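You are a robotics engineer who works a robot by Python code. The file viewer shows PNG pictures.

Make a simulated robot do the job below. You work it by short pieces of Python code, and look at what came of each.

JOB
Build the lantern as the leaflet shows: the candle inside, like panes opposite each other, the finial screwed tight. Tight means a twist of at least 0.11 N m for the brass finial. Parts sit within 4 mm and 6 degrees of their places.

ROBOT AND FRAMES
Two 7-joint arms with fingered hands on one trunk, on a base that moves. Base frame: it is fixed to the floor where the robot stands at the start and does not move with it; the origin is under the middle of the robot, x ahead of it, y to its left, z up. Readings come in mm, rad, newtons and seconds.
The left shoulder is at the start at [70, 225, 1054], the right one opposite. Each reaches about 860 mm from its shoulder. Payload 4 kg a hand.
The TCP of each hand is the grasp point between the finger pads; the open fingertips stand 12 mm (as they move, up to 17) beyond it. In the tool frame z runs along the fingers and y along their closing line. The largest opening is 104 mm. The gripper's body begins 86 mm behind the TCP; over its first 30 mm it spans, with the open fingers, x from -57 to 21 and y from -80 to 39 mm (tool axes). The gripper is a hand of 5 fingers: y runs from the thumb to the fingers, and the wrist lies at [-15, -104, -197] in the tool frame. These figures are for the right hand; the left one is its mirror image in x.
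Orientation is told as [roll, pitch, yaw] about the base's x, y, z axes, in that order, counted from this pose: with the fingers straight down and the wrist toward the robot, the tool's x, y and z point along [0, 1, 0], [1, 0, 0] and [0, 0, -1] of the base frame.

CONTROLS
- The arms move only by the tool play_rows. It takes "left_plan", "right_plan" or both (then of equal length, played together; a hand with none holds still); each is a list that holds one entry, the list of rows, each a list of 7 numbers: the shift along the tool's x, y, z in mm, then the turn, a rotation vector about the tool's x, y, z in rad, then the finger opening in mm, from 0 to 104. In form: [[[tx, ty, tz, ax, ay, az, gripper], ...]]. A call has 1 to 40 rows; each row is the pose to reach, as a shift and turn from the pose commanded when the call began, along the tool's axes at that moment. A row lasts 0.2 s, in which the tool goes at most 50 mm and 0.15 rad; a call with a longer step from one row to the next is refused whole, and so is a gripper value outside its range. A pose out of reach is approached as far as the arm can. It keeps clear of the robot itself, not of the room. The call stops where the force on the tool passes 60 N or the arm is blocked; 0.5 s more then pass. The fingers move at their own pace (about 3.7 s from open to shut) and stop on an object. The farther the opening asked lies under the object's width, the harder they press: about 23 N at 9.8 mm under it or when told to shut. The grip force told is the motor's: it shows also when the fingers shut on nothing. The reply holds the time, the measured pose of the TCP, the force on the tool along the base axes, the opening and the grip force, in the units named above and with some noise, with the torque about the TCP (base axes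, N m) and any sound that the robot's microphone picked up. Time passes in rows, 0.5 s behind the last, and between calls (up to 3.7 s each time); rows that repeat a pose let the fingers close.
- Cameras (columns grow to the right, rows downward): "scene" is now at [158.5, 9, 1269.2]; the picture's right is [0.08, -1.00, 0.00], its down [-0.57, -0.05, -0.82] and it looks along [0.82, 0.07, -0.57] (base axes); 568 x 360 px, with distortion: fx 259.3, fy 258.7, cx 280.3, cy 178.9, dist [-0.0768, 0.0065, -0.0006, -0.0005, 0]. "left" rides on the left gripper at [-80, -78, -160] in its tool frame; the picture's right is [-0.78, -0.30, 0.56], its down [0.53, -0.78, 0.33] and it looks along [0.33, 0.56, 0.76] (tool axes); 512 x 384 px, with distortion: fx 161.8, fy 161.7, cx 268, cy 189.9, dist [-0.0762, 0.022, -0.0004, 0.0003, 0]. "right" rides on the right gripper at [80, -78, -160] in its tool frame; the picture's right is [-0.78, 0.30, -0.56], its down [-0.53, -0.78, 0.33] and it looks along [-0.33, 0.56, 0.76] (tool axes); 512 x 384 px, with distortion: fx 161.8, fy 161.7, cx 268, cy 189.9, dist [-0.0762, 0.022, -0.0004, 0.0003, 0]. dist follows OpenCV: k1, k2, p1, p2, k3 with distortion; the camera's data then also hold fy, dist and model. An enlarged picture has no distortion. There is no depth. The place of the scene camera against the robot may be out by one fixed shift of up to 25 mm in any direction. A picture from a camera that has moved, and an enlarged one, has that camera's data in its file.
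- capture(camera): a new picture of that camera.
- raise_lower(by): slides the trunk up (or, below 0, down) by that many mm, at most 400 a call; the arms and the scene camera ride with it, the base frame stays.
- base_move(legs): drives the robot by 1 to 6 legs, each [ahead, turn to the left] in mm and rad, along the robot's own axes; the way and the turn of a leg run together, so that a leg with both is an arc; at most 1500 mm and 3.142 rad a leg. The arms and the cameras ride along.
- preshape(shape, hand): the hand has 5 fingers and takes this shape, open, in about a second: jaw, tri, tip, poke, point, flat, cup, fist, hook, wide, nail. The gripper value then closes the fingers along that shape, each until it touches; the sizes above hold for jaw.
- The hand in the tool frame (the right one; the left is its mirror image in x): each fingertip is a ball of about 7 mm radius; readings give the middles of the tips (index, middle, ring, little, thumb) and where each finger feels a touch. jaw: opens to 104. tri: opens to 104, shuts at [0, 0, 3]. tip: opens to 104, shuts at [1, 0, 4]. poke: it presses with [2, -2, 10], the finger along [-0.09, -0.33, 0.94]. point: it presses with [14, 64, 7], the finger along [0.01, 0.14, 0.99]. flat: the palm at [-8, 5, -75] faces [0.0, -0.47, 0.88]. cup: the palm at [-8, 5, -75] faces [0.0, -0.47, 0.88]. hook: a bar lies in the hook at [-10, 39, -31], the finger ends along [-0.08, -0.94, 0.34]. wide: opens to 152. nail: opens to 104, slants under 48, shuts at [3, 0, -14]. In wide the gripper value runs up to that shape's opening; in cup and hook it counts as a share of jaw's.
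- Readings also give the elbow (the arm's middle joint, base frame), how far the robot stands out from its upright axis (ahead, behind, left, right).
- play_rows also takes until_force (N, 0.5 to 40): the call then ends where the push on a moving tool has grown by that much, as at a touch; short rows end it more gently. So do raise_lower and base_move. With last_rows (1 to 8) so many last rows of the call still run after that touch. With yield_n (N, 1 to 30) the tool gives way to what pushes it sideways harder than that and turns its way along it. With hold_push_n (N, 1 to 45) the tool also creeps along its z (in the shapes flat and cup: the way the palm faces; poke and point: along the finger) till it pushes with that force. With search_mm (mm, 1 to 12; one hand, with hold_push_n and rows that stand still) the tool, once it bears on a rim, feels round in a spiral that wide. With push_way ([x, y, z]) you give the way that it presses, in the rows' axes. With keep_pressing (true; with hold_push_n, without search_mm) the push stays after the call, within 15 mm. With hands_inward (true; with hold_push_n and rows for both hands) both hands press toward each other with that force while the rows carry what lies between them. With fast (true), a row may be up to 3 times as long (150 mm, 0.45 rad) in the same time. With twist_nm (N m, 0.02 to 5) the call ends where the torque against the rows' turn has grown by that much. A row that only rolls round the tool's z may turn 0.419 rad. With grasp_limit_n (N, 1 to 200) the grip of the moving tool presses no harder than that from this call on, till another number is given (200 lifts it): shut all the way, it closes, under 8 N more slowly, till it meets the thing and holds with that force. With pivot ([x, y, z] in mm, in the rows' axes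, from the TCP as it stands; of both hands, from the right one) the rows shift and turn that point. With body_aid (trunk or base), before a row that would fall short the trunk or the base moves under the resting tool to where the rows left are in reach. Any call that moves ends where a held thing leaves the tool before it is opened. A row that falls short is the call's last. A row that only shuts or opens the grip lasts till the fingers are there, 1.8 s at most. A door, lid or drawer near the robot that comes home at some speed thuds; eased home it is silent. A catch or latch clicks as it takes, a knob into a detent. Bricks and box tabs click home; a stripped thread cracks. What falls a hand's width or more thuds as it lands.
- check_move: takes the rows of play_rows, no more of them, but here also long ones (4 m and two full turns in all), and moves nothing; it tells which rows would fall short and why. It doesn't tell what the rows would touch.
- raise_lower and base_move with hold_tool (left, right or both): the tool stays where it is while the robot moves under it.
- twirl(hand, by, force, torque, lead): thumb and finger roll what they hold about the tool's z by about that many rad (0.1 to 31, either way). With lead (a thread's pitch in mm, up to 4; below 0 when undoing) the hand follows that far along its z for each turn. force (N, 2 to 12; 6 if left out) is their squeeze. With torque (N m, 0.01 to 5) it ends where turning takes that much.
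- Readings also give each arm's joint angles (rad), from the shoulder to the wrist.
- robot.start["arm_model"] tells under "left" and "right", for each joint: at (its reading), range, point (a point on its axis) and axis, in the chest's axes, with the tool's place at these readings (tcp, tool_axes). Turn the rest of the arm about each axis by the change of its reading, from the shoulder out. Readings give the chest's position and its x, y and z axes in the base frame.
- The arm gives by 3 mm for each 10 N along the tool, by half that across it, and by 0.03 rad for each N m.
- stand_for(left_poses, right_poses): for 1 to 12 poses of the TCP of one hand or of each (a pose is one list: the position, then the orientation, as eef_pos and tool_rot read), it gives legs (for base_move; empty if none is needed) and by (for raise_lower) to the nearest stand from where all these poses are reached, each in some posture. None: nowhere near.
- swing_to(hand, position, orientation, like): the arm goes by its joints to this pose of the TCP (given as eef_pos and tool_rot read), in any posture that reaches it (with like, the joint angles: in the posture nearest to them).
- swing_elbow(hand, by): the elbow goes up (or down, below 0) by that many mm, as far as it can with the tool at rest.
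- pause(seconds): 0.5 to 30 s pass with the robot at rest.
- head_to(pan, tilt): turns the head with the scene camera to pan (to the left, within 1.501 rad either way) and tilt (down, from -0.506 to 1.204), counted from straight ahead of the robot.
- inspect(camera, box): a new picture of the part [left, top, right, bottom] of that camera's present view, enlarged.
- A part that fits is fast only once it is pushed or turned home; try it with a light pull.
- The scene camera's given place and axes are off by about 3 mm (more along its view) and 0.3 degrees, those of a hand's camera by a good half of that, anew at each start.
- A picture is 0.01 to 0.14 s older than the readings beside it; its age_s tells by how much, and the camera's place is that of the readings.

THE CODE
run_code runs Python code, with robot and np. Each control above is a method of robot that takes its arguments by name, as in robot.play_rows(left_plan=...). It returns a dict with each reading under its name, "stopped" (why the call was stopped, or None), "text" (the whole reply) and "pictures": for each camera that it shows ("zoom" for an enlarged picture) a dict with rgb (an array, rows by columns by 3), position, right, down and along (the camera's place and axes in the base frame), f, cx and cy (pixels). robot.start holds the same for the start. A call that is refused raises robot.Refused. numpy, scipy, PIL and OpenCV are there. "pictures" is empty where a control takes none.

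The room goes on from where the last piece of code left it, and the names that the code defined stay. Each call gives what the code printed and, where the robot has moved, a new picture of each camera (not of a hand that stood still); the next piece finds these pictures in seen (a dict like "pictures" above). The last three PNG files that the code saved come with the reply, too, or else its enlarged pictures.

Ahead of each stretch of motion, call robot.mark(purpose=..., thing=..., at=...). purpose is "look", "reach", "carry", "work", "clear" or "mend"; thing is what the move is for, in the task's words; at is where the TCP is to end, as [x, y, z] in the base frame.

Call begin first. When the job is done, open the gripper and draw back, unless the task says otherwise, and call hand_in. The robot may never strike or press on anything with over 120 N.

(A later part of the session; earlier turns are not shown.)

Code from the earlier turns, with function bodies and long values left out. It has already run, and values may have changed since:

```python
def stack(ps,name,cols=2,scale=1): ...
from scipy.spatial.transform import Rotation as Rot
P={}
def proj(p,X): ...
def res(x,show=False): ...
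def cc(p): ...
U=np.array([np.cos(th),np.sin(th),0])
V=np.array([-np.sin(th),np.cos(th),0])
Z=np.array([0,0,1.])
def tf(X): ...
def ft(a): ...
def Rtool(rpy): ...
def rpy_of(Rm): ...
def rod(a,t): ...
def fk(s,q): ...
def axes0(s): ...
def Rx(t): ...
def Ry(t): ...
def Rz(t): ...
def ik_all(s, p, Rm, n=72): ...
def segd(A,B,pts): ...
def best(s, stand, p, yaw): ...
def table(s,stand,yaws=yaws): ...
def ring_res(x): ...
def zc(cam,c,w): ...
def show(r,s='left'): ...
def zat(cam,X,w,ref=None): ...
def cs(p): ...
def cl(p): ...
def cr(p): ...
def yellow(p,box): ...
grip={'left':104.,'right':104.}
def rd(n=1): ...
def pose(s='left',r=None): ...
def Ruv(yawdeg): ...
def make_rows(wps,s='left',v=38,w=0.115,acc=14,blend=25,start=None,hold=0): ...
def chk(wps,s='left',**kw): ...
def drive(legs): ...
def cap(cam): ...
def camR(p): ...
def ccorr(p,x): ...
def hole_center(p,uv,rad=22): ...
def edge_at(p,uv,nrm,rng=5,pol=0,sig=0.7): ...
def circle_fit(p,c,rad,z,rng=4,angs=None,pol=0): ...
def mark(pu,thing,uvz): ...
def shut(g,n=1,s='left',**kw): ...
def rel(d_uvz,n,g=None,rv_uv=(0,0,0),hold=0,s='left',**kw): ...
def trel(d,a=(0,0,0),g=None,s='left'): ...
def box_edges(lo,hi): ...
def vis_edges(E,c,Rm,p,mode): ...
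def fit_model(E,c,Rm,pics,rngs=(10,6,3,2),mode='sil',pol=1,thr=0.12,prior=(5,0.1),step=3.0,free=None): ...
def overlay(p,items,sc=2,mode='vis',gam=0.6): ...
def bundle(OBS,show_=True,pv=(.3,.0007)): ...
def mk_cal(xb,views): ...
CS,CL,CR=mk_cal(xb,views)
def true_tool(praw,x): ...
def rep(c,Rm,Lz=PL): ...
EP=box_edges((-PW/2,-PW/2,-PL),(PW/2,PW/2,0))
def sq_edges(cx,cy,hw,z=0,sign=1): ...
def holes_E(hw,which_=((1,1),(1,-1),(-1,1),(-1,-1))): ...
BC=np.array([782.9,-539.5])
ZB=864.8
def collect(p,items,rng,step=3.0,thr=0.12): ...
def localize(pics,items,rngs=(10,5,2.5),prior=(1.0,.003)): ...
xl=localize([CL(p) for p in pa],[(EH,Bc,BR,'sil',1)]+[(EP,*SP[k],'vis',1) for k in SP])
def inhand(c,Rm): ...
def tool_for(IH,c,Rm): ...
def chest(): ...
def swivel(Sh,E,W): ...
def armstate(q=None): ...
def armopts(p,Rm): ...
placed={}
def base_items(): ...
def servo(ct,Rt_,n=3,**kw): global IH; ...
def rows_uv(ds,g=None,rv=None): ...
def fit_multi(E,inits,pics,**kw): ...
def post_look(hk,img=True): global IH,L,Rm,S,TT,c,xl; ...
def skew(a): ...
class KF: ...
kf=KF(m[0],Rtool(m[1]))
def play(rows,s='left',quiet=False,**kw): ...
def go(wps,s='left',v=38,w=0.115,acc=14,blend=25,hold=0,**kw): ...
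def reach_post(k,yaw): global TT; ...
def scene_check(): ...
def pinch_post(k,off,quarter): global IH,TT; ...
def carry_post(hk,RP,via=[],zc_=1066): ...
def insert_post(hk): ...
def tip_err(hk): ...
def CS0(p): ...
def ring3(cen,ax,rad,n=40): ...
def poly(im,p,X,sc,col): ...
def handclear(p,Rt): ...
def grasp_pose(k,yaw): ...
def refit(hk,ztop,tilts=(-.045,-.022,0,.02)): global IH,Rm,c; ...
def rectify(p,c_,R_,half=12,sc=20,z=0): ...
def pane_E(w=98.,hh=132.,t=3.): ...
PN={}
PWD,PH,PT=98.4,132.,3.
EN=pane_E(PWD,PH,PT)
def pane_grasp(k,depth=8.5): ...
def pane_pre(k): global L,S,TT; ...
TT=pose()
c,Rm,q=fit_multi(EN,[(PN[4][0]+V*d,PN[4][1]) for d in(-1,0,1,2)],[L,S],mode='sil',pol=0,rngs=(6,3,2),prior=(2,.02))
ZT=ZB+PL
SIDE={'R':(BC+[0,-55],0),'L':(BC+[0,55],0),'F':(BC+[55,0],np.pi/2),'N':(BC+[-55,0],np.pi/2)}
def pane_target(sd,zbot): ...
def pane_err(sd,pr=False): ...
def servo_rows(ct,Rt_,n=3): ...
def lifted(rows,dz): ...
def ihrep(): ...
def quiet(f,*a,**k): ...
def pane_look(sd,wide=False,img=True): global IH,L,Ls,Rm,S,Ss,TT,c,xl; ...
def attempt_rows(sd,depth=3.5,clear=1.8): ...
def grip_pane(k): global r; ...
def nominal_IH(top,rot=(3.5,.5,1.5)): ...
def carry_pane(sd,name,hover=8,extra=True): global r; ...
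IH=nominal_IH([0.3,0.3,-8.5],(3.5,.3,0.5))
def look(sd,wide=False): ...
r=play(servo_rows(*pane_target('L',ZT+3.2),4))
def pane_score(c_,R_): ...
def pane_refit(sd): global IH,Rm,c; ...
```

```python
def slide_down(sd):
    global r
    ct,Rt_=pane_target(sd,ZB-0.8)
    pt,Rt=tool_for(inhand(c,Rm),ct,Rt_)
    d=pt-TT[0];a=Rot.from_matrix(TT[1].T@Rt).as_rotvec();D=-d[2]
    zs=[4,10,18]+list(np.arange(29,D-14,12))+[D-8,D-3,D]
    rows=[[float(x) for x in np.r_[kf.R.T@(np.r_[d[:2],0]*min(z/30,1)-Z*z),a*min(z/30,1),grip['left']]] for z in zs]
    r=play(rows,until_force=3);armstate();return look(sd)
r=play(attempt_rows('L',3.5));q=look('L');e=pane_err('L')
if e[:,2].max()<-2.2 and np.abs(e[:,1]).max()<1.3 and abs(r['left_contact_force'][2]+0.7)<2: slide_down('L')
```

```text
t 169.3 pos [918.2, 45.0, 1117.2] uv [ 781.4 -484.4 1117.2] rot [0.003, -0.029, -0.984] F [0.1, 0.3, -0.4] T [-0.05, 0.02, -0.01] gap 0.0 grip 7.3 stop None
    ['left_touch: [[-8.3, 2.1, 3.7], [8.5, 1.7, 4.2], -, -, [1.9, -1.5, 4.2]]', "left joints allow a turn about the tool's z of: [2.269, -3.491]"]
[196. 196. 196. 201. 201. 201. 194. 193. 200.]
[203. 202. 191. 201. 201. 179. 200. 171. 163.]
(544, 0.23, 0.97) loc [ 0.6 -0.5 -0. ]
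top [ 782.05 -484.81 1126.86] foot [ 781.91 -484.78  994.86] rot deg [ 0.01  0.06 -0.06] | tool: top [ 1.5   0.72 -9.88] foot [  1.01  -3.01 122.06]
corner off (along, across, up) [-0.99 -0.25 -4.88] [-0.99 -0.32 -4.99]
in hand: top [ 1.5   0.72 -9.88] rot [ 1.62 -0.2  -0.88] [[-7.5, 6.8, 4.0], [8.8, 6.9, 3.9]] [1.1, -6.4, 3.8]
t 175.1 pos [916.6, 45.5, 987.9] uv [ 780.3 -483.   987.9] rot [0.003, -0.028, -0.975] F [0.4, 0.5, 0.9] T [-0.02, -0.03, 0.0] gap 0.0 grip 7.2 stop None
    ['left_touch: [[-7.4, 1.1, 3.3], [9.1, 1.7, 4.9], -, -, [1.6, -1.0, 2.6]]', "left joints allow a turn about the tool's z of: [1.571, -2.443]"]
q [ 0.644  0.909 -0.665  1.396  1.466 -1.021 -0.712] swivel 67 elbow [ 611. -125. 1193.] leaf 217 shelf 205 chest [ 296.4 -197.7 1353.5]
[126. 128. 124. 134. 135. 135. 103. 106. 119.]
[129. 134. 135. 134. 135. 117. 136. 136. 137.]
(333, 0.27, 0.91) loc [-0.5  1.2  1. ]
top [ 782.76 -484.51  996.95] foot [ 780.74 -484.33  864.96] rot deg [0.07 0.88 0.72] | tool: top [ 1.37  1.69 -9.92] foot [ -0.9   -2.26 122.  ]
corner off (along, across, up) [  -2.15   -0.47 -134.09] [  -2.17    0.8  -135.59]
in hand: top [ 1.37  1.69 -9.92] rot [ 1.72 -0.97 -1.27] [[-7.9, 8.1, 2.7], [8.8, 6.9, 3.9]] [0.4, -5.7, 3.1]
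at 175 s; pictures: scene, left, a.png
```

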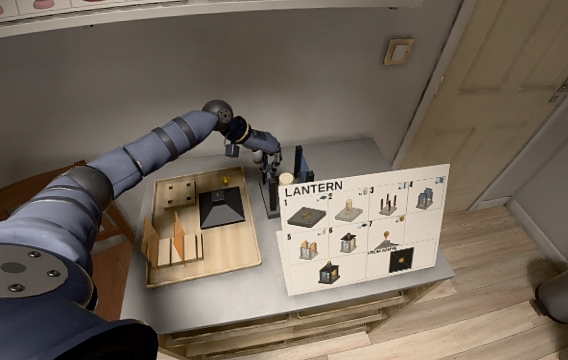

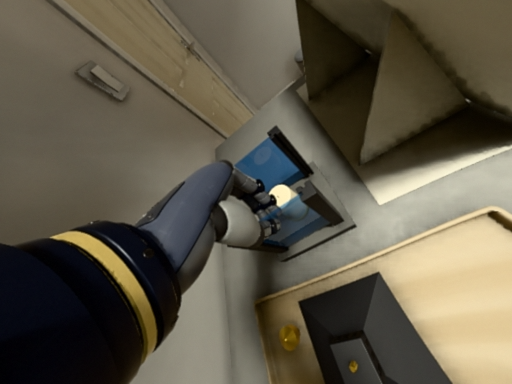

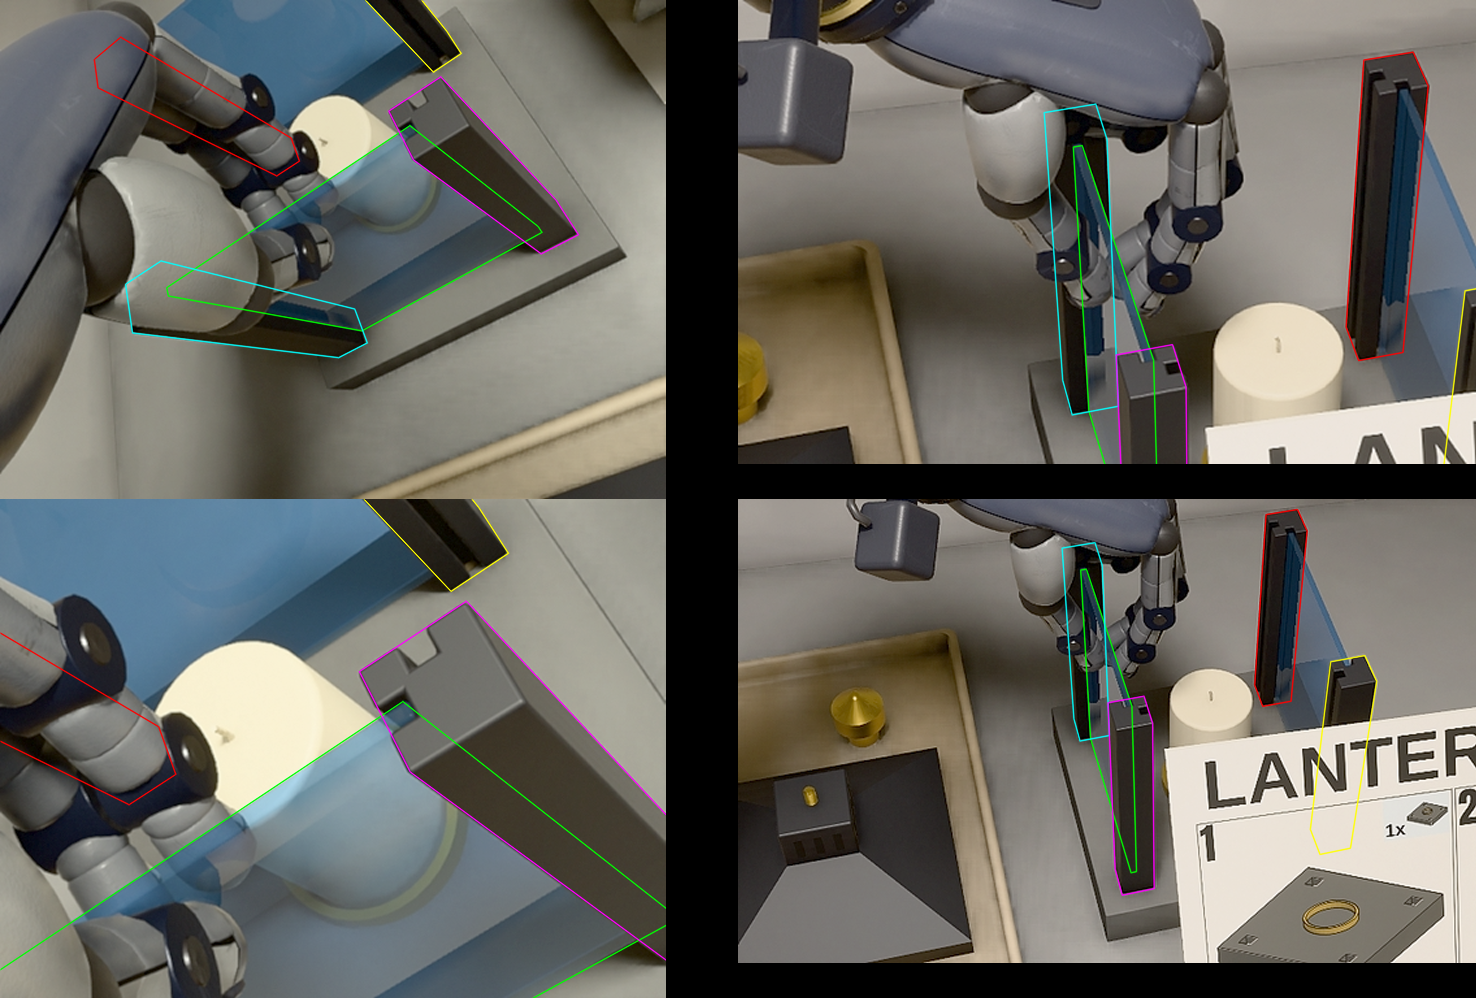

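```python
del PN[2]
def refit_src(k):
    S_=CS(zat('scene',ft((660,-195,920)),115));c0,R0_=PN[k]
    c1,R1,q=fit_multi(EN,[(c0+V*a,R0_@Rx((b-a)/132)) for a in(-4,-2,0,2) for b in(-1.5,0,1.5)],[S_],mode='sil',pol=0,rngs=(4,2.5,2),free=[.05,2,.02,.03,.0005,.005]);print(k,q,tf(c1).round(2),tf(c1-R1[:,2]*PH).round(2))
    return c1,R1
mark('clear','blue pane',(*SIDE['L'][0],1045))
r=shut(22,1)
if r['left_finger_gap']>17:
    pg,Rg=pane_grasp(3);pg=pg-V*2.5
    mark('reach','amber pane',tf(pg))
    up=kf.p.copy();up[2]=1048
    r=go([(up,None,22),(pg+[0,0,75],Rg,14),(pg+[0,0,30],None,14)],acc=9,blend=25);armstate()
    PN[3]=refit_src(3);pane_pre(3);scene_check()
```

```text
t 176.6 pos [918.0, 46.4, 986.8] uv [ 782.  -483.1  986.8] rot [0.004, -0.026, -0.975] F [0.7, 0.1, 0.3] T [0.0, -0.03, 0.01] gap 22.0 grip 0.1 stop None
    ['left_mean force: [0.06, 0.05, 0.57]', "left joints allow a turn about the tool's z of: [1.571, -2.443]"]
t 180.2 pos [664.5, 195.4, 996.8] uv [ 657.9 -216.5  996.8] rot [-0.001, 0.013, -0.98] F [-0.8, 0.1, 0.4] T [-0.01, 0.0, 0.01] gap 15.8 grip 0.1 stop None
    ["left joints allow a turn about the tool's z of: [2.793, -1.222]"]
q [ 0.468  1.862 -1.281  1.977  2.573 -0.422 -1.564] swivel 132 elbow [ 534.   41. 1423.] leaf 374 shelf 266 chest [ 296.7 -197.6 1352.5]
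3 (128, 0.24, 0.87) [ 657.89 -218.76  976.  ] [ 657.94 -210.25  844.27]
loc [-0.07  0.82  0.23] [ 9.4 -2.4  0.1] 141 0.47 0.74
top [ 657.89 -218.76  976.  ] foot [ 657.94 -210.25  844.27] rot deg [ 3.7  -0.02 -0.49] | tool: top [-0.03  1.13 20.98] foot [  0.12  -6.79 152.74]
base shift [ 0.06 -0.1   0.  ] [-0.   -0.    0.01] (279, 0.02, 0.88)
hFR top off [0.51 0.95] (159, 0.04, 0.88)
hFL top off [0.13 1.45] (131, 0.09, 0.82)
hNL top off [-0.18  0.01] (164, 0.23, 0.98)
hNR top off [-0.09  0.73] (96, 0.56, 0.71)
at 180 s; pictures: scene, left, a.png, b.png
```

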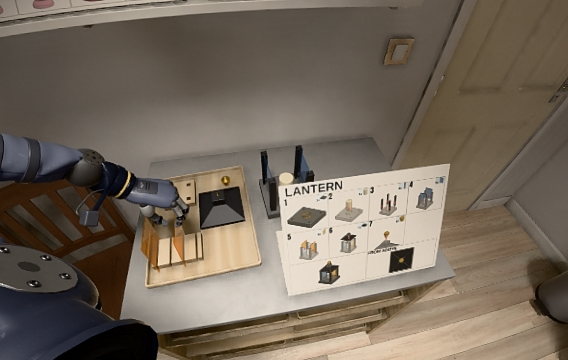

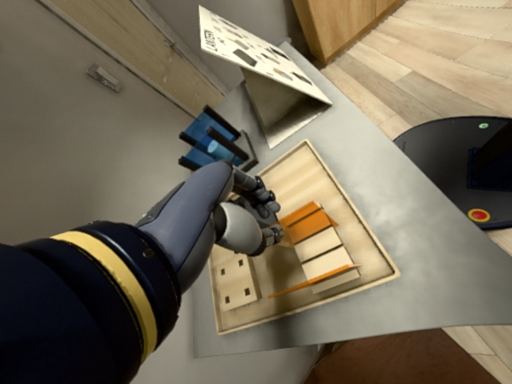

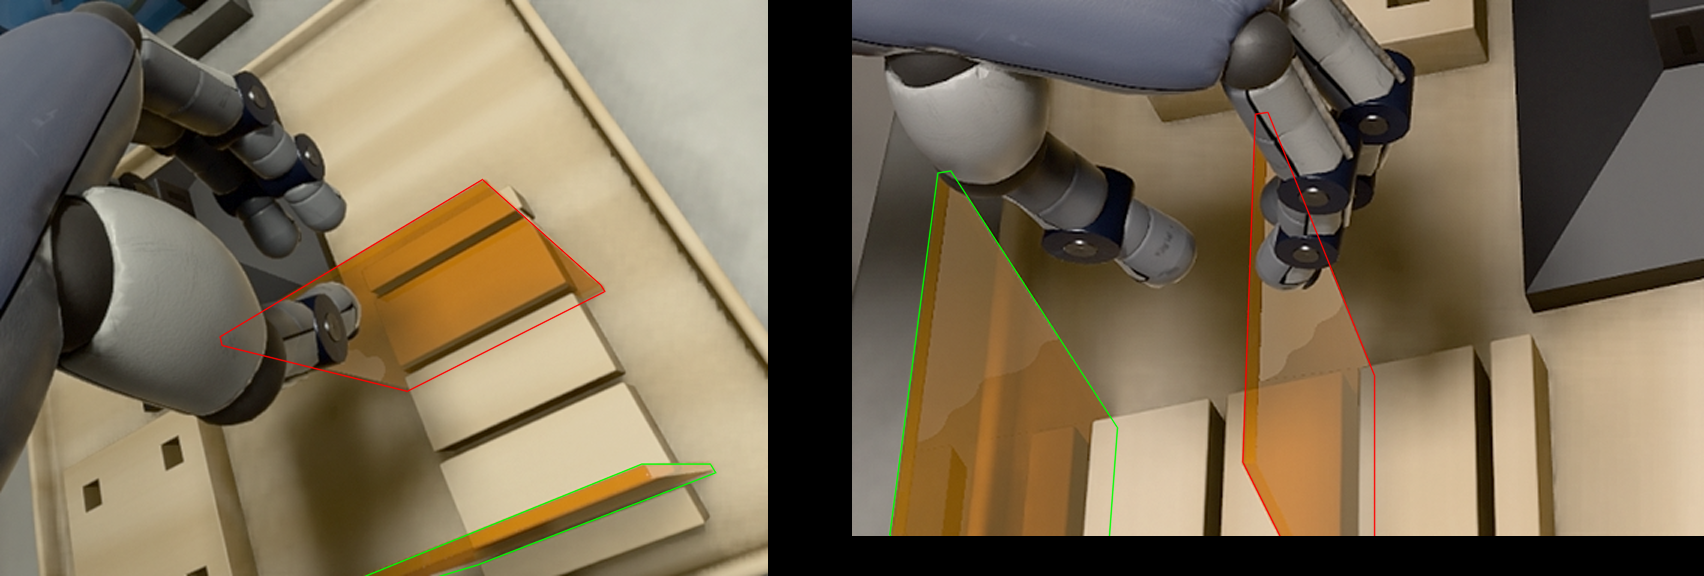

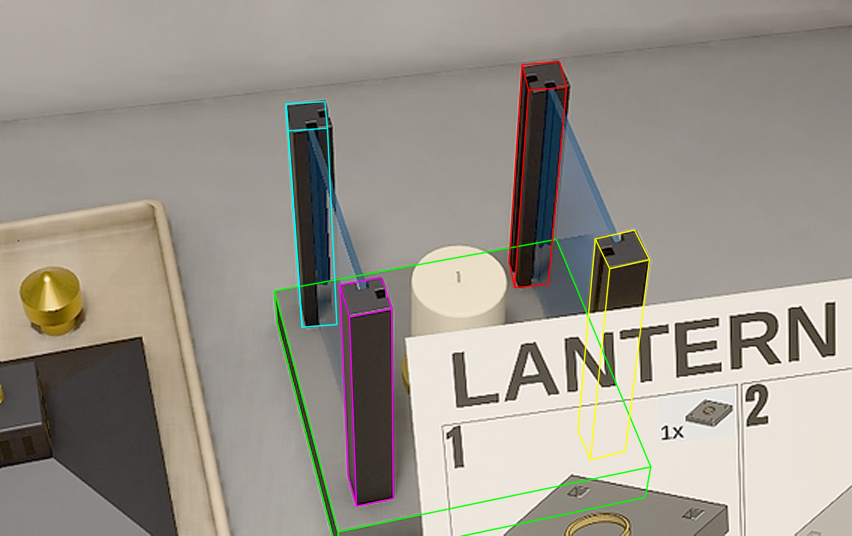

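```python
ok=grip_pane(3)
IH=nominal_IH([0.3,0.5,-9.5],(2.2,0,0))
print(handclear(*tool_for(IH,*pane_target('F',ZT+16))))
if ok and carry_pane('F','amber pane',extra=False): q=look('F',True)
```

```text
t 181.7 pos [666.6, 192.5, 966.0] uv [ 658.  -220.1  966. ] rot [-0.004, 0.014, -0.981] F [0.6, -0.1, -0.3] T [0.01, 0.0, 0.0] gap 15.8 grip 0.2 stop None
    ["left joints allow a turn about the tool's z of: [2.793, -1.047]"]
t 183.5 pos [666.6, 192.6, 965.7] uv [ 658.1 -220.   965.7] rot [-0.003, 0.014, -0.979] F [-0.2, -0.4, 0.2] T [0.01, 0.02, -0.01] gap 2.5 grip 6.5 stop None
    ['left_mean force: [0.2, -0.02, -0.06]', 'left_touch: [[-8.6, 0.2, 3.6], [9.4, 0.1, 2.5], -, -, [-0.5, -2.9, 2.7]]', "left joints allow a turn about the tool's z of: [2.793, -1.047]"]
[[-9.2, 4.8, 4.4], [8.5, 5.0, 3.1], [23.7, -6.6, -63.2], [36.1, -7.8, -68.1], [-0.1, -8.8, 2.0]]
{'neck': 194, 'cam': 214, 'thumb': 172, 'shelf': 81, 'camshelf': 80}
every row is in reach
left fingertips at the last pose, as now bent (base frame): [[1005.0, 27.0, 982.0], [995.0, 42.0, 983.0], [975.0, 46.0, 1049.0],
t 189.0 pos [996.0, 31.7, 1129.8] uv [ 837.8 -539.5 1129.8] rot [0.003, -0.036, 0.602] F [0.0, 0.6, -1.0] T [0.0, 0.0, -0.01] gap 2.0 grip 6.7 stop None
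    ['left_touch: [[-7.9, 0.3, 2.9], [8.0, -0.3, 2.7], -, -, [-1.3, -3.0, 1.6]]', "left joints allow a turn about the tool's z of: [2.443, -1.396]"]
q [ 1.037  0.644 -0.805  1.484  0.417 -1.698  1.175] swivel 56 elbow [ 641. -242. 1226.] leaf 203 shelf 128 chest [ 296.9 -197.5 1353. ]
[209. 205. 210. 210. 210. 210. 210. 209. 209.]
[208. 208. 208. 208. 210. 210. 210. 211. 199.]
(546, 0.32, 0.94) loc [-0.3  0.1  1.6]
top [ 836.76 -540.15 1141.74] foot [ 833.93 -542.84 1009.8 ] rot deg [-1.17  1.23 89.2 ] | tool: top [ -0.88  -1.98 -13.12] foot [ -3.61  -9.79 118.62]
corner off (along, across, up) [-3.33  4.64 11.02] [-3.36  3.3   8.98]
in hand: top [ -0.88  -1.98 -13.12] rot [ 3.39 -1.2   0.57] [[-7.9, 5.0, 3.1], [8.2, 6.5, 3.8]] [-1.2, -8.8, 1.5]
at 189 s; pictures: scene, left, a.png
```

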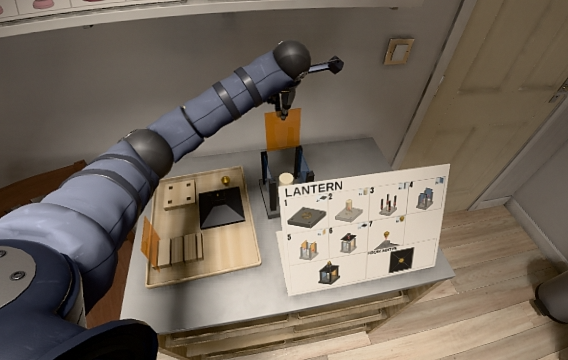

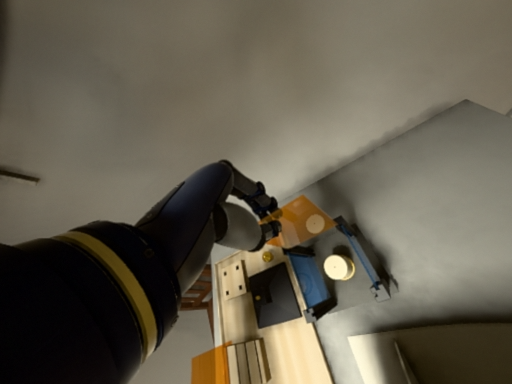

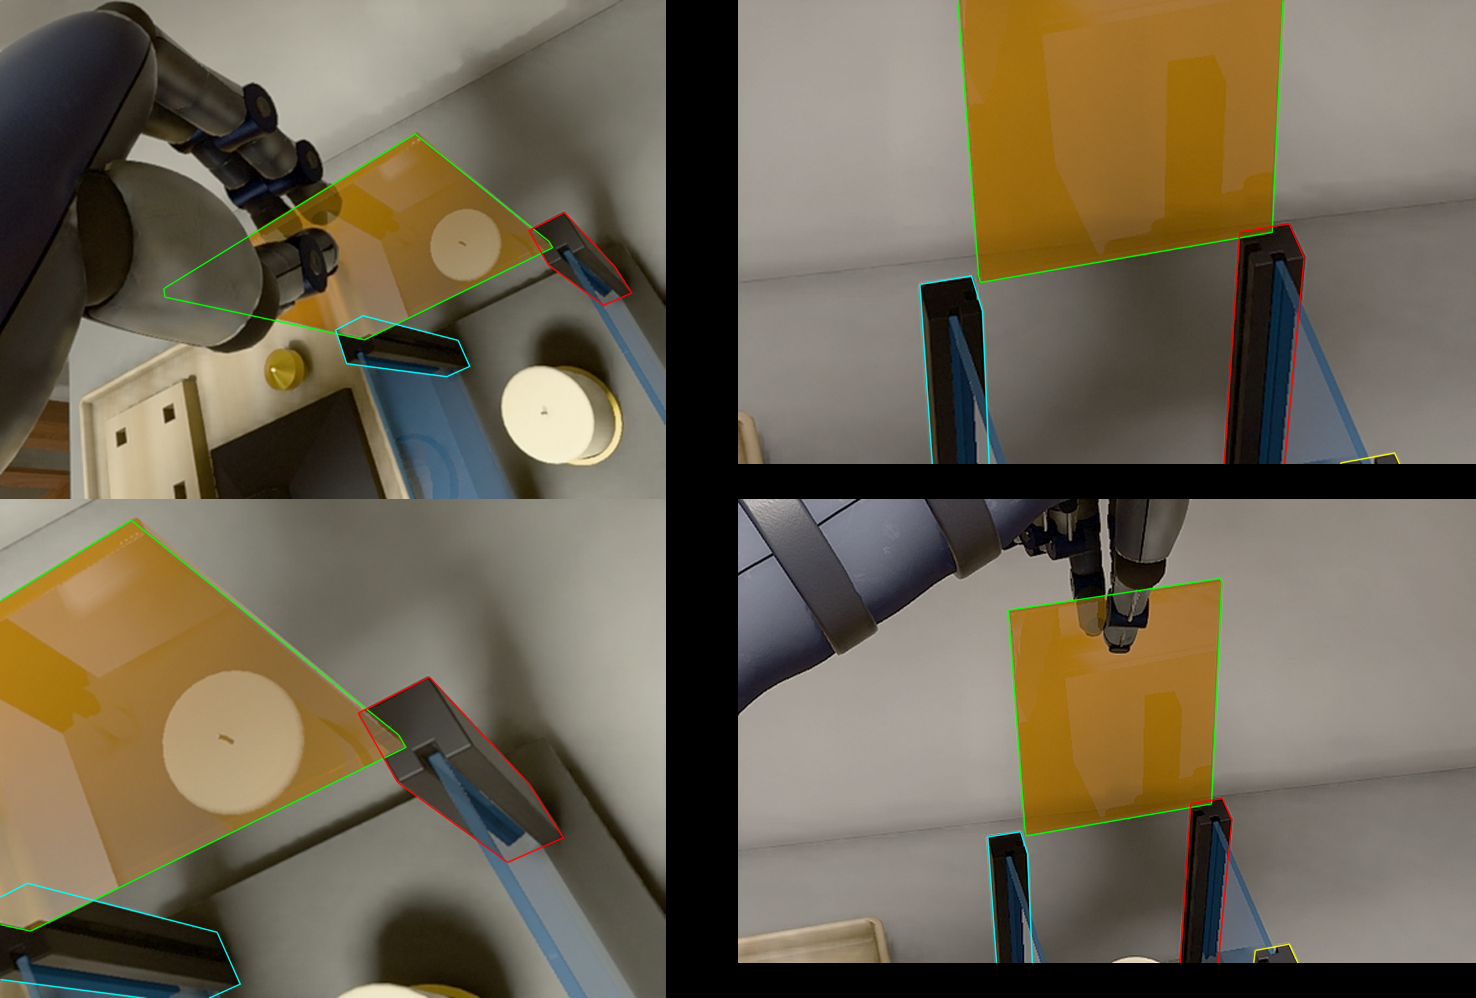

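```python
r=play(servo_rows(*pane_target('F',ZT+3.5),4));q=look('F')
```

```text
t 190.2 pos [996.5, 33.6, 1124.9] uv [ 839.3 -538.2 1124.9] rot [0.018, -0.062, 0.62] F [0.3, -0.6, -1.2] T [0.02, -0.02, 0.0] gap 2.0 grip 6.7 stop None
    ['left_touch: [[-8.1, -0.2, 3.0], [8.3, -0.6, 3.1], -, -, [-0.9, -2.7, 2.9]]', "left joints allow a turn about the tool's z of: [2.443, -1.396]"]
[208. 205. 207. 207. 207. 207. 206. 206. 206.]
[206. 207. 206. 207. 207. 207. 206. 207. 206.]
(544, 0.23, 0.92) loc [-0.3  0.9  0.6]
top [ 838.01 -539.18 1135.26] foot [ 836.69 -540.56 1003.28] rot deg [-0.6   0.57 90.18] | tool: top [ -1.29  -0.62 -11.16] foot [ -4.65 -10.33 120.44]
corner off (along, across, up) [-1.05  1.03  3.99] [-1.06  1.38  2.97]
in hand: top [ -1.29  -0.62 -11.16] rot [ 4.21 -1.49  0.78] [[-7.9, 5.0, 3.1], [8.2, 6.5, 3.8]] [-1.2, -8.8, 1.5]
at 190 s; pictures: scene, left, a.png
```

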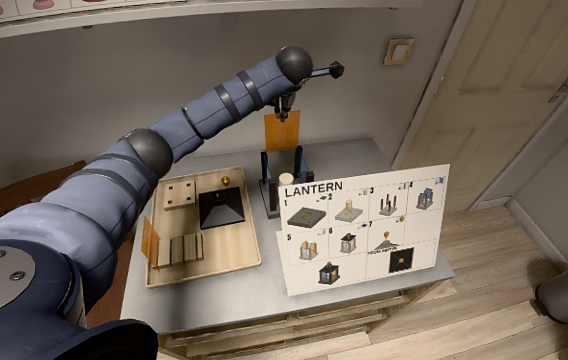

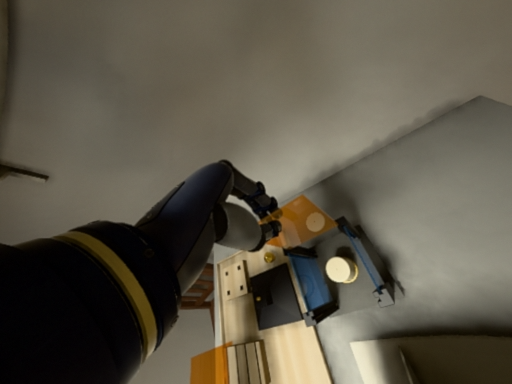

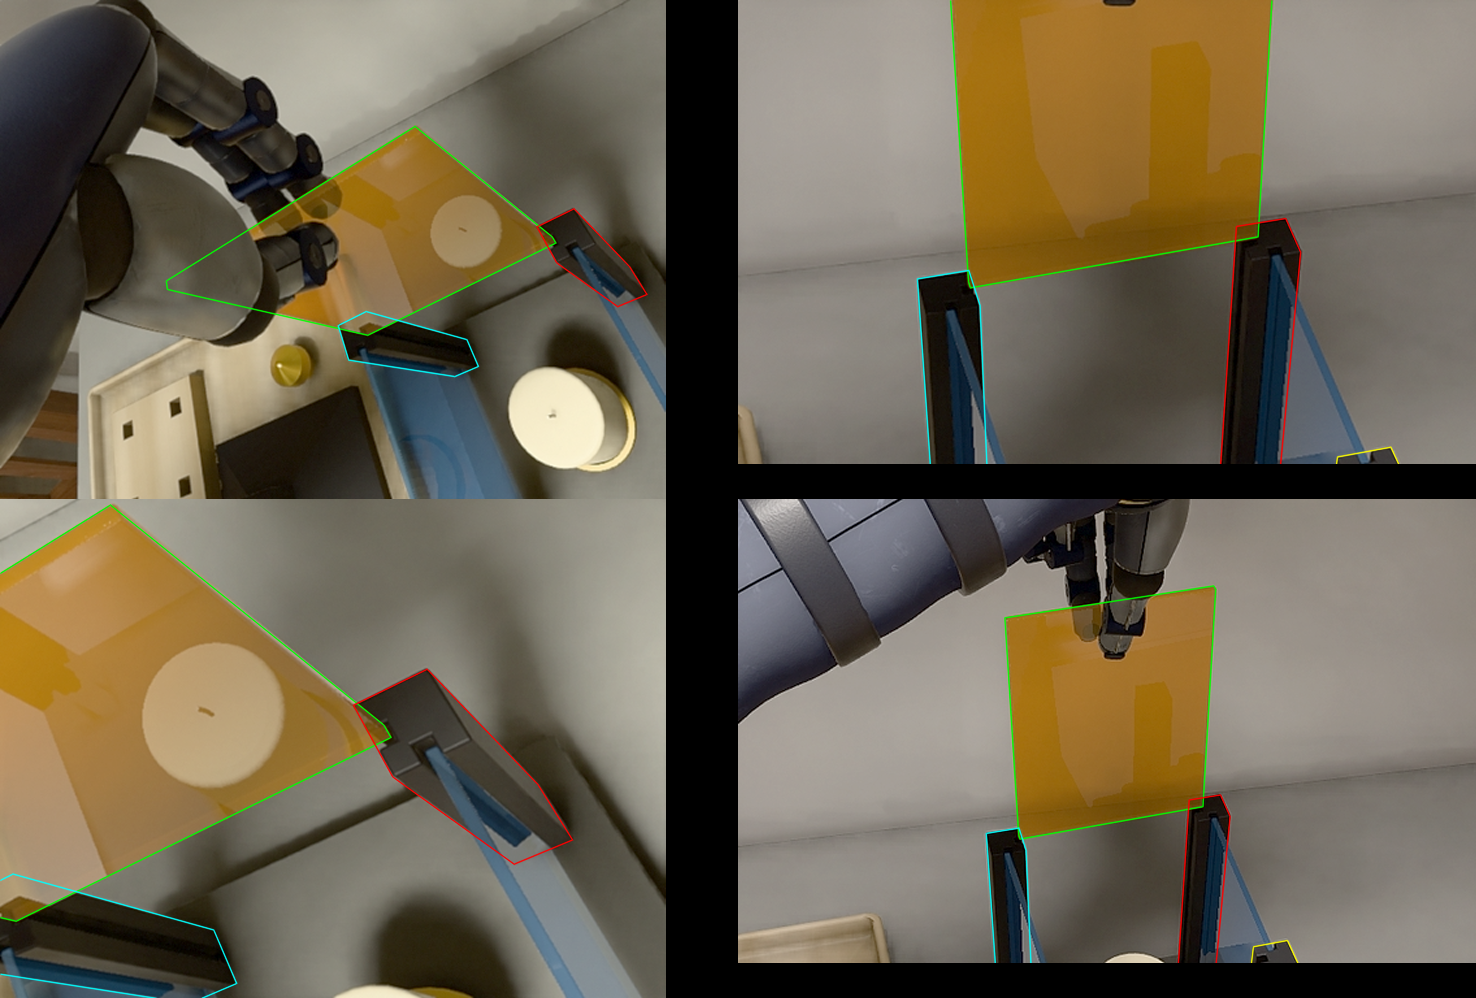

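```python
SIDE['F']=(BC+[54.85,0.1],np.pi/2)
r=play(attempt_rows('F',3.5));q=look('F');e=pane_err('F')
if e[:,2].max()<-2.2 and np.abs(e[:,1]).max()<1.3 and abs(r['left_contact_force'][2]+0.7)<2: slide_down('F')
```

```text
t 191.2 pos [996.8, 35.5, 1115.7] uv [ 840.7 -536.8 1115.7] rot [0.019, -0.06, 0.618] F [-0.5, -0.2, -1.6] T [-0.03, 0.03, 0.0] gap 1.2 grip 6.4 stop None
    ['left_touch: [[-8.2, 0.3, 2.8], [9.0, 0.4, 3.5], -, -, [-0.2, -3.3, 3.1]]', "left joints allow a turn about the tool's z of: [2.443, -1.396]"]
[199. 199. 201. 206. 206. 206. 206. 206. 206.]
[205. 206. 206. 206. 206. 206. 206. 206. 206.]
(528, 0.21, 0.9) loc [-2.2  1.   1. ]
top [ 838.97 -537.9  1127.13] foot [ 838.32 -538.6   995.13] rot deg [-0.3   0.28 90.32] | tool: top [ -2.96  -1.35 -11.66] foot [ -5.65  -9.92 120.04]
corner off (along, across, up) [ 0.8  -0.86 -4.41] [ 0.8  -0.27 -4.93]
in hand: top [ -2.96  -1.35 -11.66] rot [ 3.72 -1.19  0.57] [[-7.9, 5.0, 3.1], [8.6, 5.4, 4.5]] [0.8, -9.2, 2.9]
t 196.8 pos [997.9, 32.8, 987.9] uv [ 840.  -539.7  987.9] rot [0.026, -0.065, 0.609] F [-0.1, 0.3, 0.9] T [-0.02, -0.02, 0.01] gap 1.2 grip 6.9 stop None
    ['left_touch: [[-7.5, -0.2, 3.2], [8.6, 0.0, 2.7], -, -, [-0.3, -3.7, 2.9]]', "left joints allow a turn about the tool's z of: [2.094, -1.222]"]
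    innov [ 1.134 -0.235  2.595  0.    -0.     0.002]
q [ 0.855  0.599 -0.913  1.328  0.278 -1.429  1.311] swivel 61 elbow [ 616. -237. 1178.] leaf 108 shelf 235 chest [ 296.4 -196.7 1353.1]
[147. 147. 147. 152. 152. 152. 128. 132. 132.]
[156. 152. 144. 149. 152. 144. 141. 141. 149.]
(424, 0.41, 0.88) loc [ 0.1 -0.8  0.6]
top [ 837.36 -544.85  999.63] foot [ 836.69 -545.64  867.63] rot deg [-0.35  0.29 88.55] | tool: top [ -4.33  -2.74 -12.43] foot [ -8.16 -12.08 119.18]
corner off (along, across, up) [  -6.23    2.29 -131.86] [  -6.26   -0.17 -132.47]
in hand: top [ -4.33  -2.74 -12.43] rot [ 4.03 -1.73  1.94] [[-7.9, 5.0, 3.1], [8.6, 5.4, 4.5]] [-0.8, -9.1, 2.8]
at 197 s; pictures: scene, left, a.png
```

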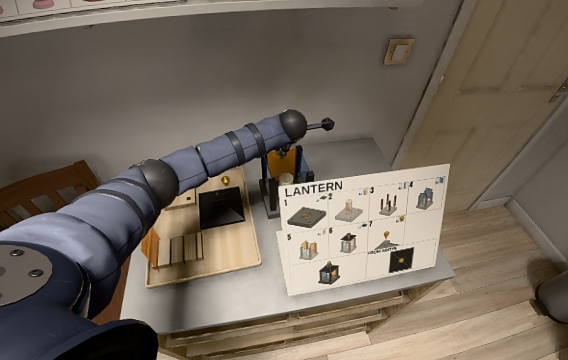

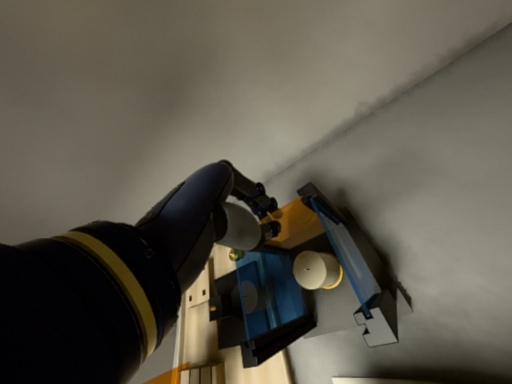

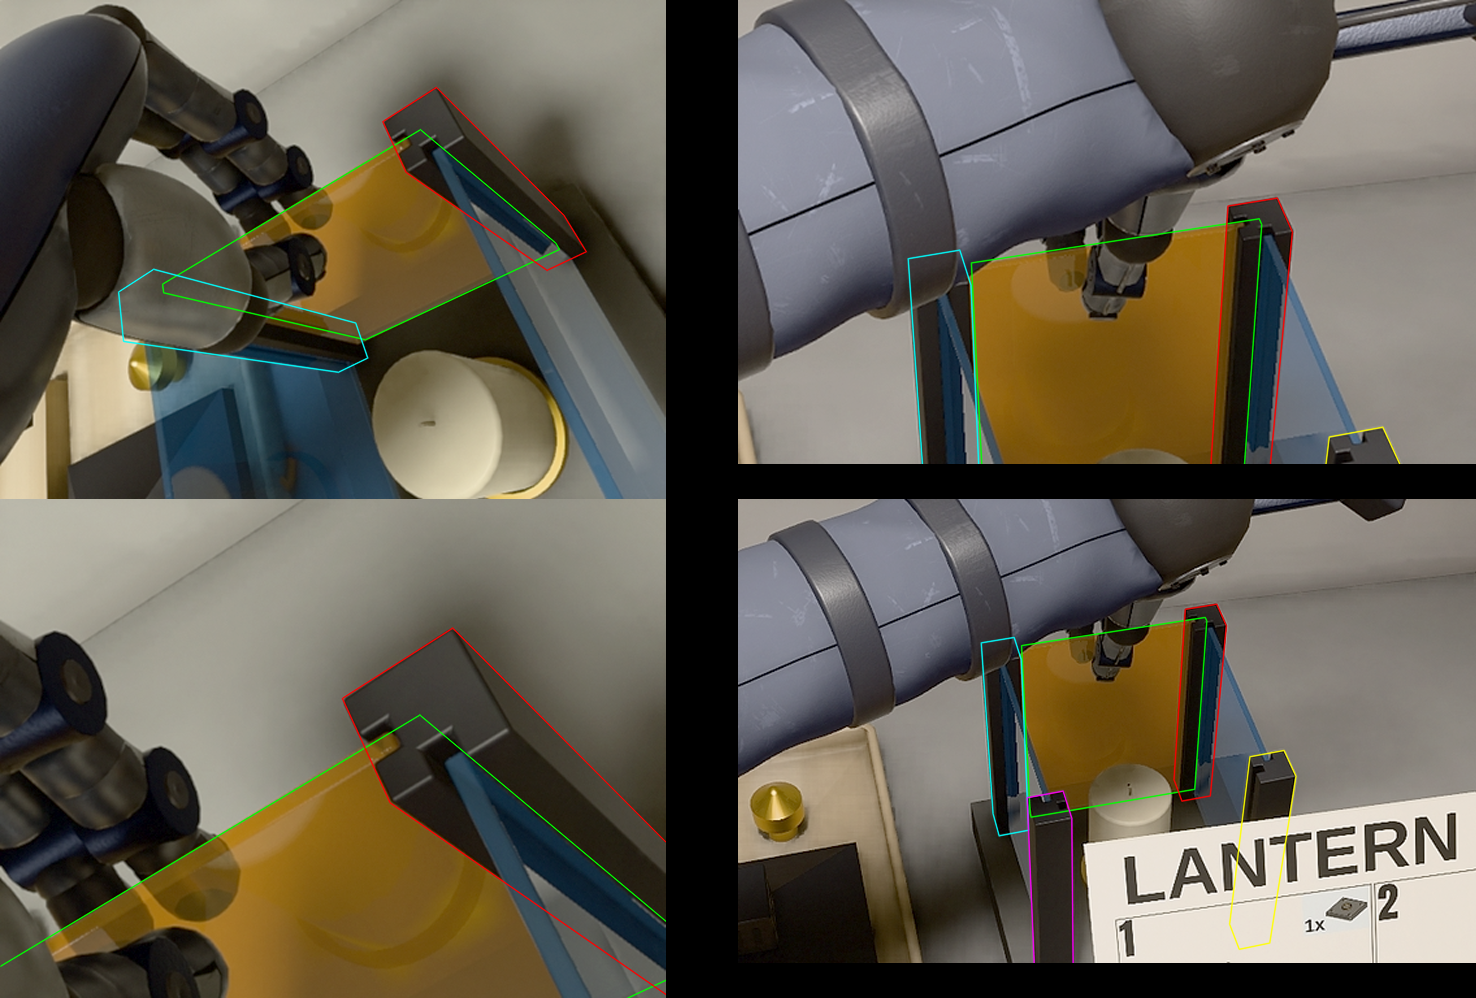

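```python
del PN[3]
mark('clear','amber pane',(*SIDE['F'][0],1048))
r=shut(22,1)
if r['left_finger_gap']>17:
    pg,Rg=pane_grasp(1);Rg=Rot.from_rotvec(U*0.038).as_matrix()@Rg
    mark('reach','amber pane',tf(pg))
    up=kf.p.copy();up[2]=1050
    r=go([(up,None,22),(pg-Rg[:,2]*78,Rg,14),(pg-Rg[:,2]*30,None,14)],acc=9,blend=25);armstate()
    PN[1]=refit_src(1);pane_pre(1);scene_check()
    for t_ in(-1,2,4): print(t_,handclear(*tool_for(nominal_IH([0,0,-9.5],(t_,0,0)),*pane_target('N',ZB))))
```

```text
t 198.1 pos [997.9, 32.4, 985.1] uv [ 839.8 -540.   985.1] rot [0.025, -0.063, 0.609] F [-1.1, 0.6, -0.1] T [-0.01, -0.01, 0.0] gap 23.4 grip 0.0 stop None
    ['left_mean force: [-0.08, 0.15, 0.53]', "left joints allow a turn about the tool's z of: [2.094, -1.222]"]
t 203.0 pos [624.1, 255.4, 998.2] uv [ 658.7 -144.2  998.2] rot [0.001, 0.052, -0.977] F [-0.1, -0.6, 0.1] T [-0.02, 0.0, 0.0] gap 15.6 grip 0.0 stop None
    ["left joints allow a turn about the tool's z of: [2.618, -1.222]"]
q [ 0.991  1.955 -1.745  1.894  2.419 -0.618 -1.576] swivel 127 elbow [ 483.   76. 1409.] leaf 438 shelf 271 chest [ 296.2 -198.1 1354.6]
1 (125, 0.21, 0.89) [ 658.78 -142.83  976.  ] [ 658.78 -139.07  844.06]
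loc [1.4  1.88 0.39] [ 4.  -1.9 -3.5] 84 0.3 0.82
top [ 658.78 -142.83  976.  ] foot [ 658.78 -139.07  844.06] rot deg [ 1.63 -0.   -0.52] | tool: top [ 0.16  0.62 20.81] foot [  0.21   3.03 152.79]
base shift [-0.19 -0.14  0.  ] [ 0.   -0.    0.01] (275, 0.02, 0.89)
hFR top off [0.43 0.86] (159, 0.07, 0.88)
hFL top off [0.42 1.52] (86, 0.22, 0.7)
hNL top off [-0.31 -0.05] (164, 0.22, 0.98)
hNR top off [-0.13  0.4 ] (93, 0.3, 0.77)
-1 {'neck': 23, 'cam': 36, 'thumb': 67, 'shelf': 250, 'camshelf': 252}
2 {'neck': 15, 'cam': 28, 'thumb': 64, 'shelf': 261, 'camshelf': 261}
4 {'neck': 9, 'cam': 23, 'thumb': 62, 'shelf': 268, 'camshelf': 268}
at 203 s; pictures: scene, left, a.png, b.png
```

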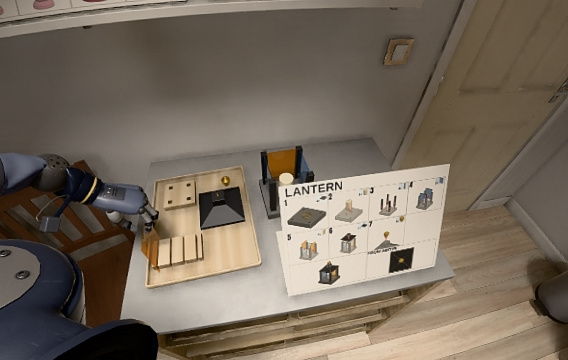

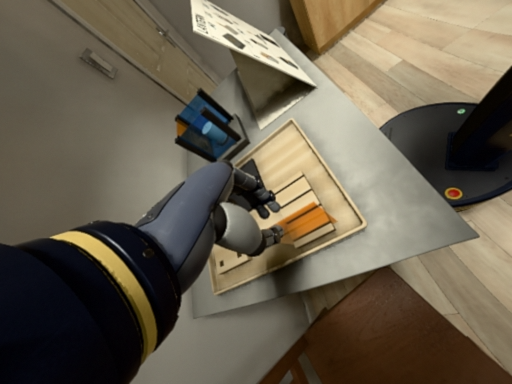

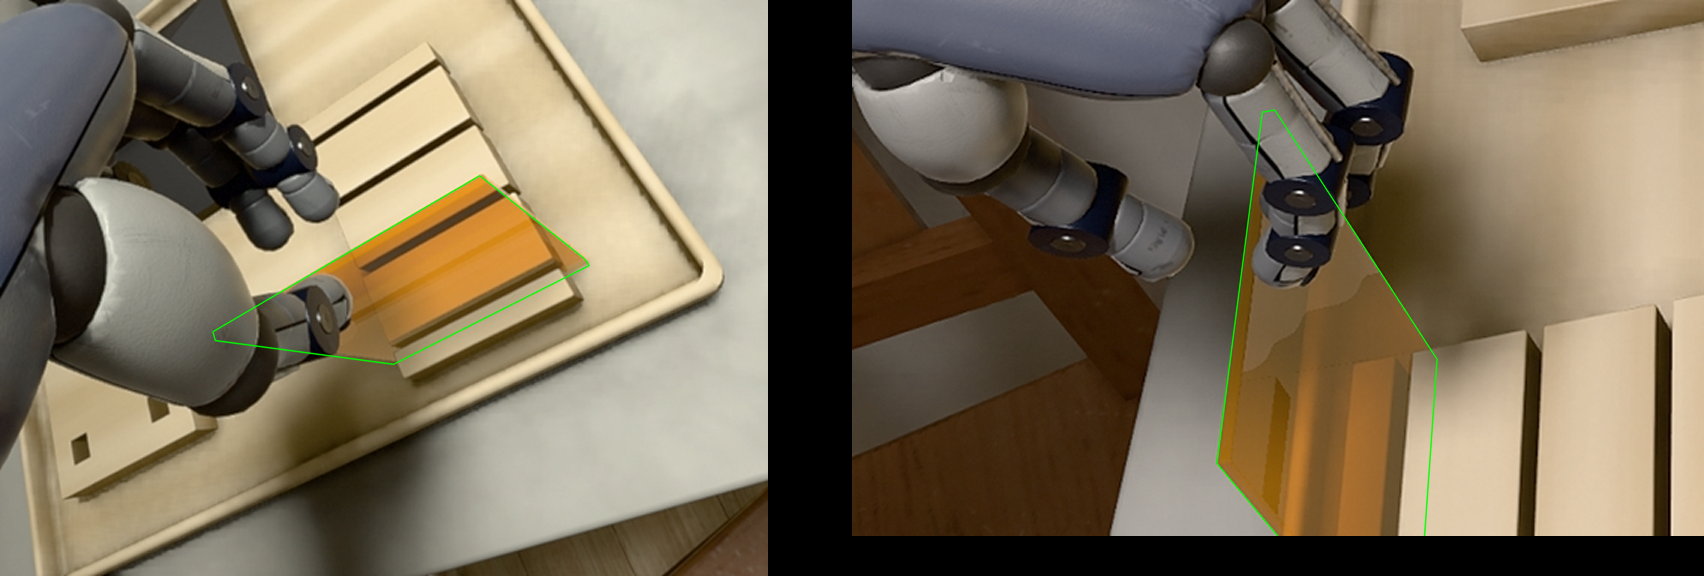

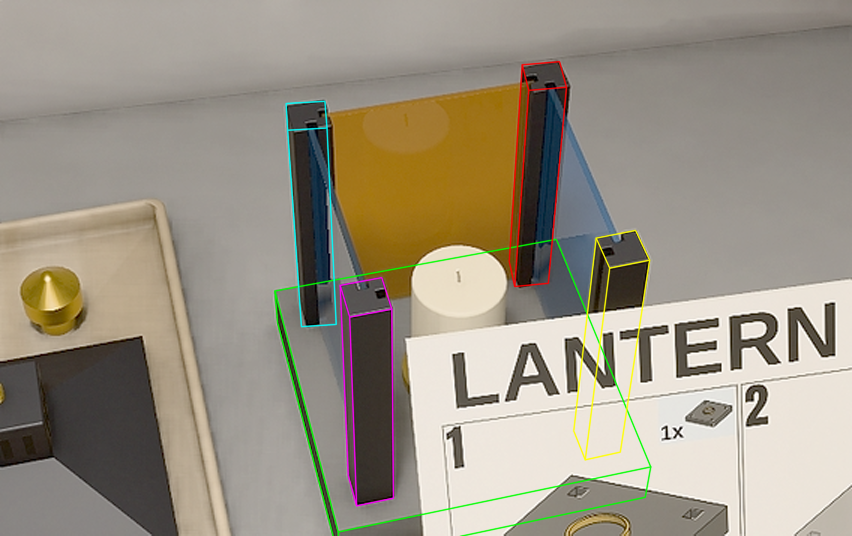

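```python
P['s_roof6']=zat('scene',ft((800,-330,880)),90);P['s_fin6']=zat('scene',ft((880,-354,862)),50)
ok=grip_pane(1)
IH=nominal_IH([0.3,0.3,-9.5],(0,0,0))
SIDE['N']=(BC+[-55.2,0.15],np.pi/2)
if ok and carry_pane('N','amber pane',extra=False):
    q=look('N',True);print(handclear(*tool_for(IH,*pane_target('N',ZB))))
```

```text
t 204.4 pos [624.6, 256.2, 966.6] uv [ 659.6 -143.8  966.6] rot [0.001, 0.052, -0.977] F [-0.1, -0.3, -0.1] T [-0.04, 0.01, -0.02] gap 15.6 grip 0.0 stop None
    ["left joints allow a turn about the tool's z of: [2.618, -1.222]"]
t 206.4 pos [624.6, 256.1, 966.6] uv [ 659.6 -143.9  966.6] rot [0.001, 0.052, -0.977] F [0.9, -0.5, -0.1] T [-0.03, -0.02, 0.01] gap 0.2 grip 7.2 stop None
    ['left_mean force: [0.1, -0.23, 0.25]', 'left_touch: [[-9.2, -0.6, 3.5], [9.2, -1.2, 3.9], -, -, [-0.2, -3.3, 3.3]]', "left joints allow a turn about the tool's z of: [2.618, -1.222]"]
[[-9.3, 4.6, 3.8], [9.2, 5.0, 4.0], [25.0, -6.9, -62.7], [36.7, -8.0, -69.7], [0.2, -8.3, 2.7]]
every row is in reach
left fingertips at the last pose, as now bent (base frame): [[914.0, -36.0, 981.0], [904.0, -21.0, 981.0], [885.0, -14.0, 1048.0
t 211.5 pos [904.8, -30.7, 1129.0] uv [ 727.3 -539.1 1129. ] rot [0.0, -0.001, 0.604] F [0.2, 0.4, -1.2] T [-0.03, -0.02, 0.01] gap 0.2 grip 6.7 stop None
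    ['left_touch: [[-9.2, -0.6, 3.3], [9.6, -0.1, 4.3], -, -, [-0.3, -3.1, 3.2]]', "left joints allow a turn about the tool's z of: [4.189, -1.92]"]
q [ 0.88   0.569 -0.709  1.829  0.337 -1.997  1.283] swivel 50 elbow [ 617. -249. 1184.] leaf 174 shelf 225 chest [ 296.4 -198.1 1354.3]
[209. 209. 209. 209. 209. 209. 209. 209. 209.]
[209. 209. 209. 209. 209. 209. 209. 209. 203.]
(551, 0.31, 0.92) loc [-0.5 -0.5  0.6]
top [ 727.23 -540.75 1140.08] foot [ 720.41 -540.43 1008.25] rot deg [ 0.14  2.96 90.7 ] | tool: top [ -1.79  -0.95 -11.23] foot [ -1.22  -7.92 120.59]
corner off (along, across, up) [-1.08  6.67  8.31] [-1.09  7.91  8.6 ]
in hand: top [ -1.79  -0.95 -11.23] rot [ 3.03  0.27 -0.67] [[-9.3, 4.6, 3.8], [9.2, 5.0, 4.0]] [0.2, -8.3, 2.7]
{'neck': 11, 'cam': 25, 'thumb': 64, 'shelf': 265, 'camshelf': 266}
at 212 s; pictures: scene, left, a.png
```

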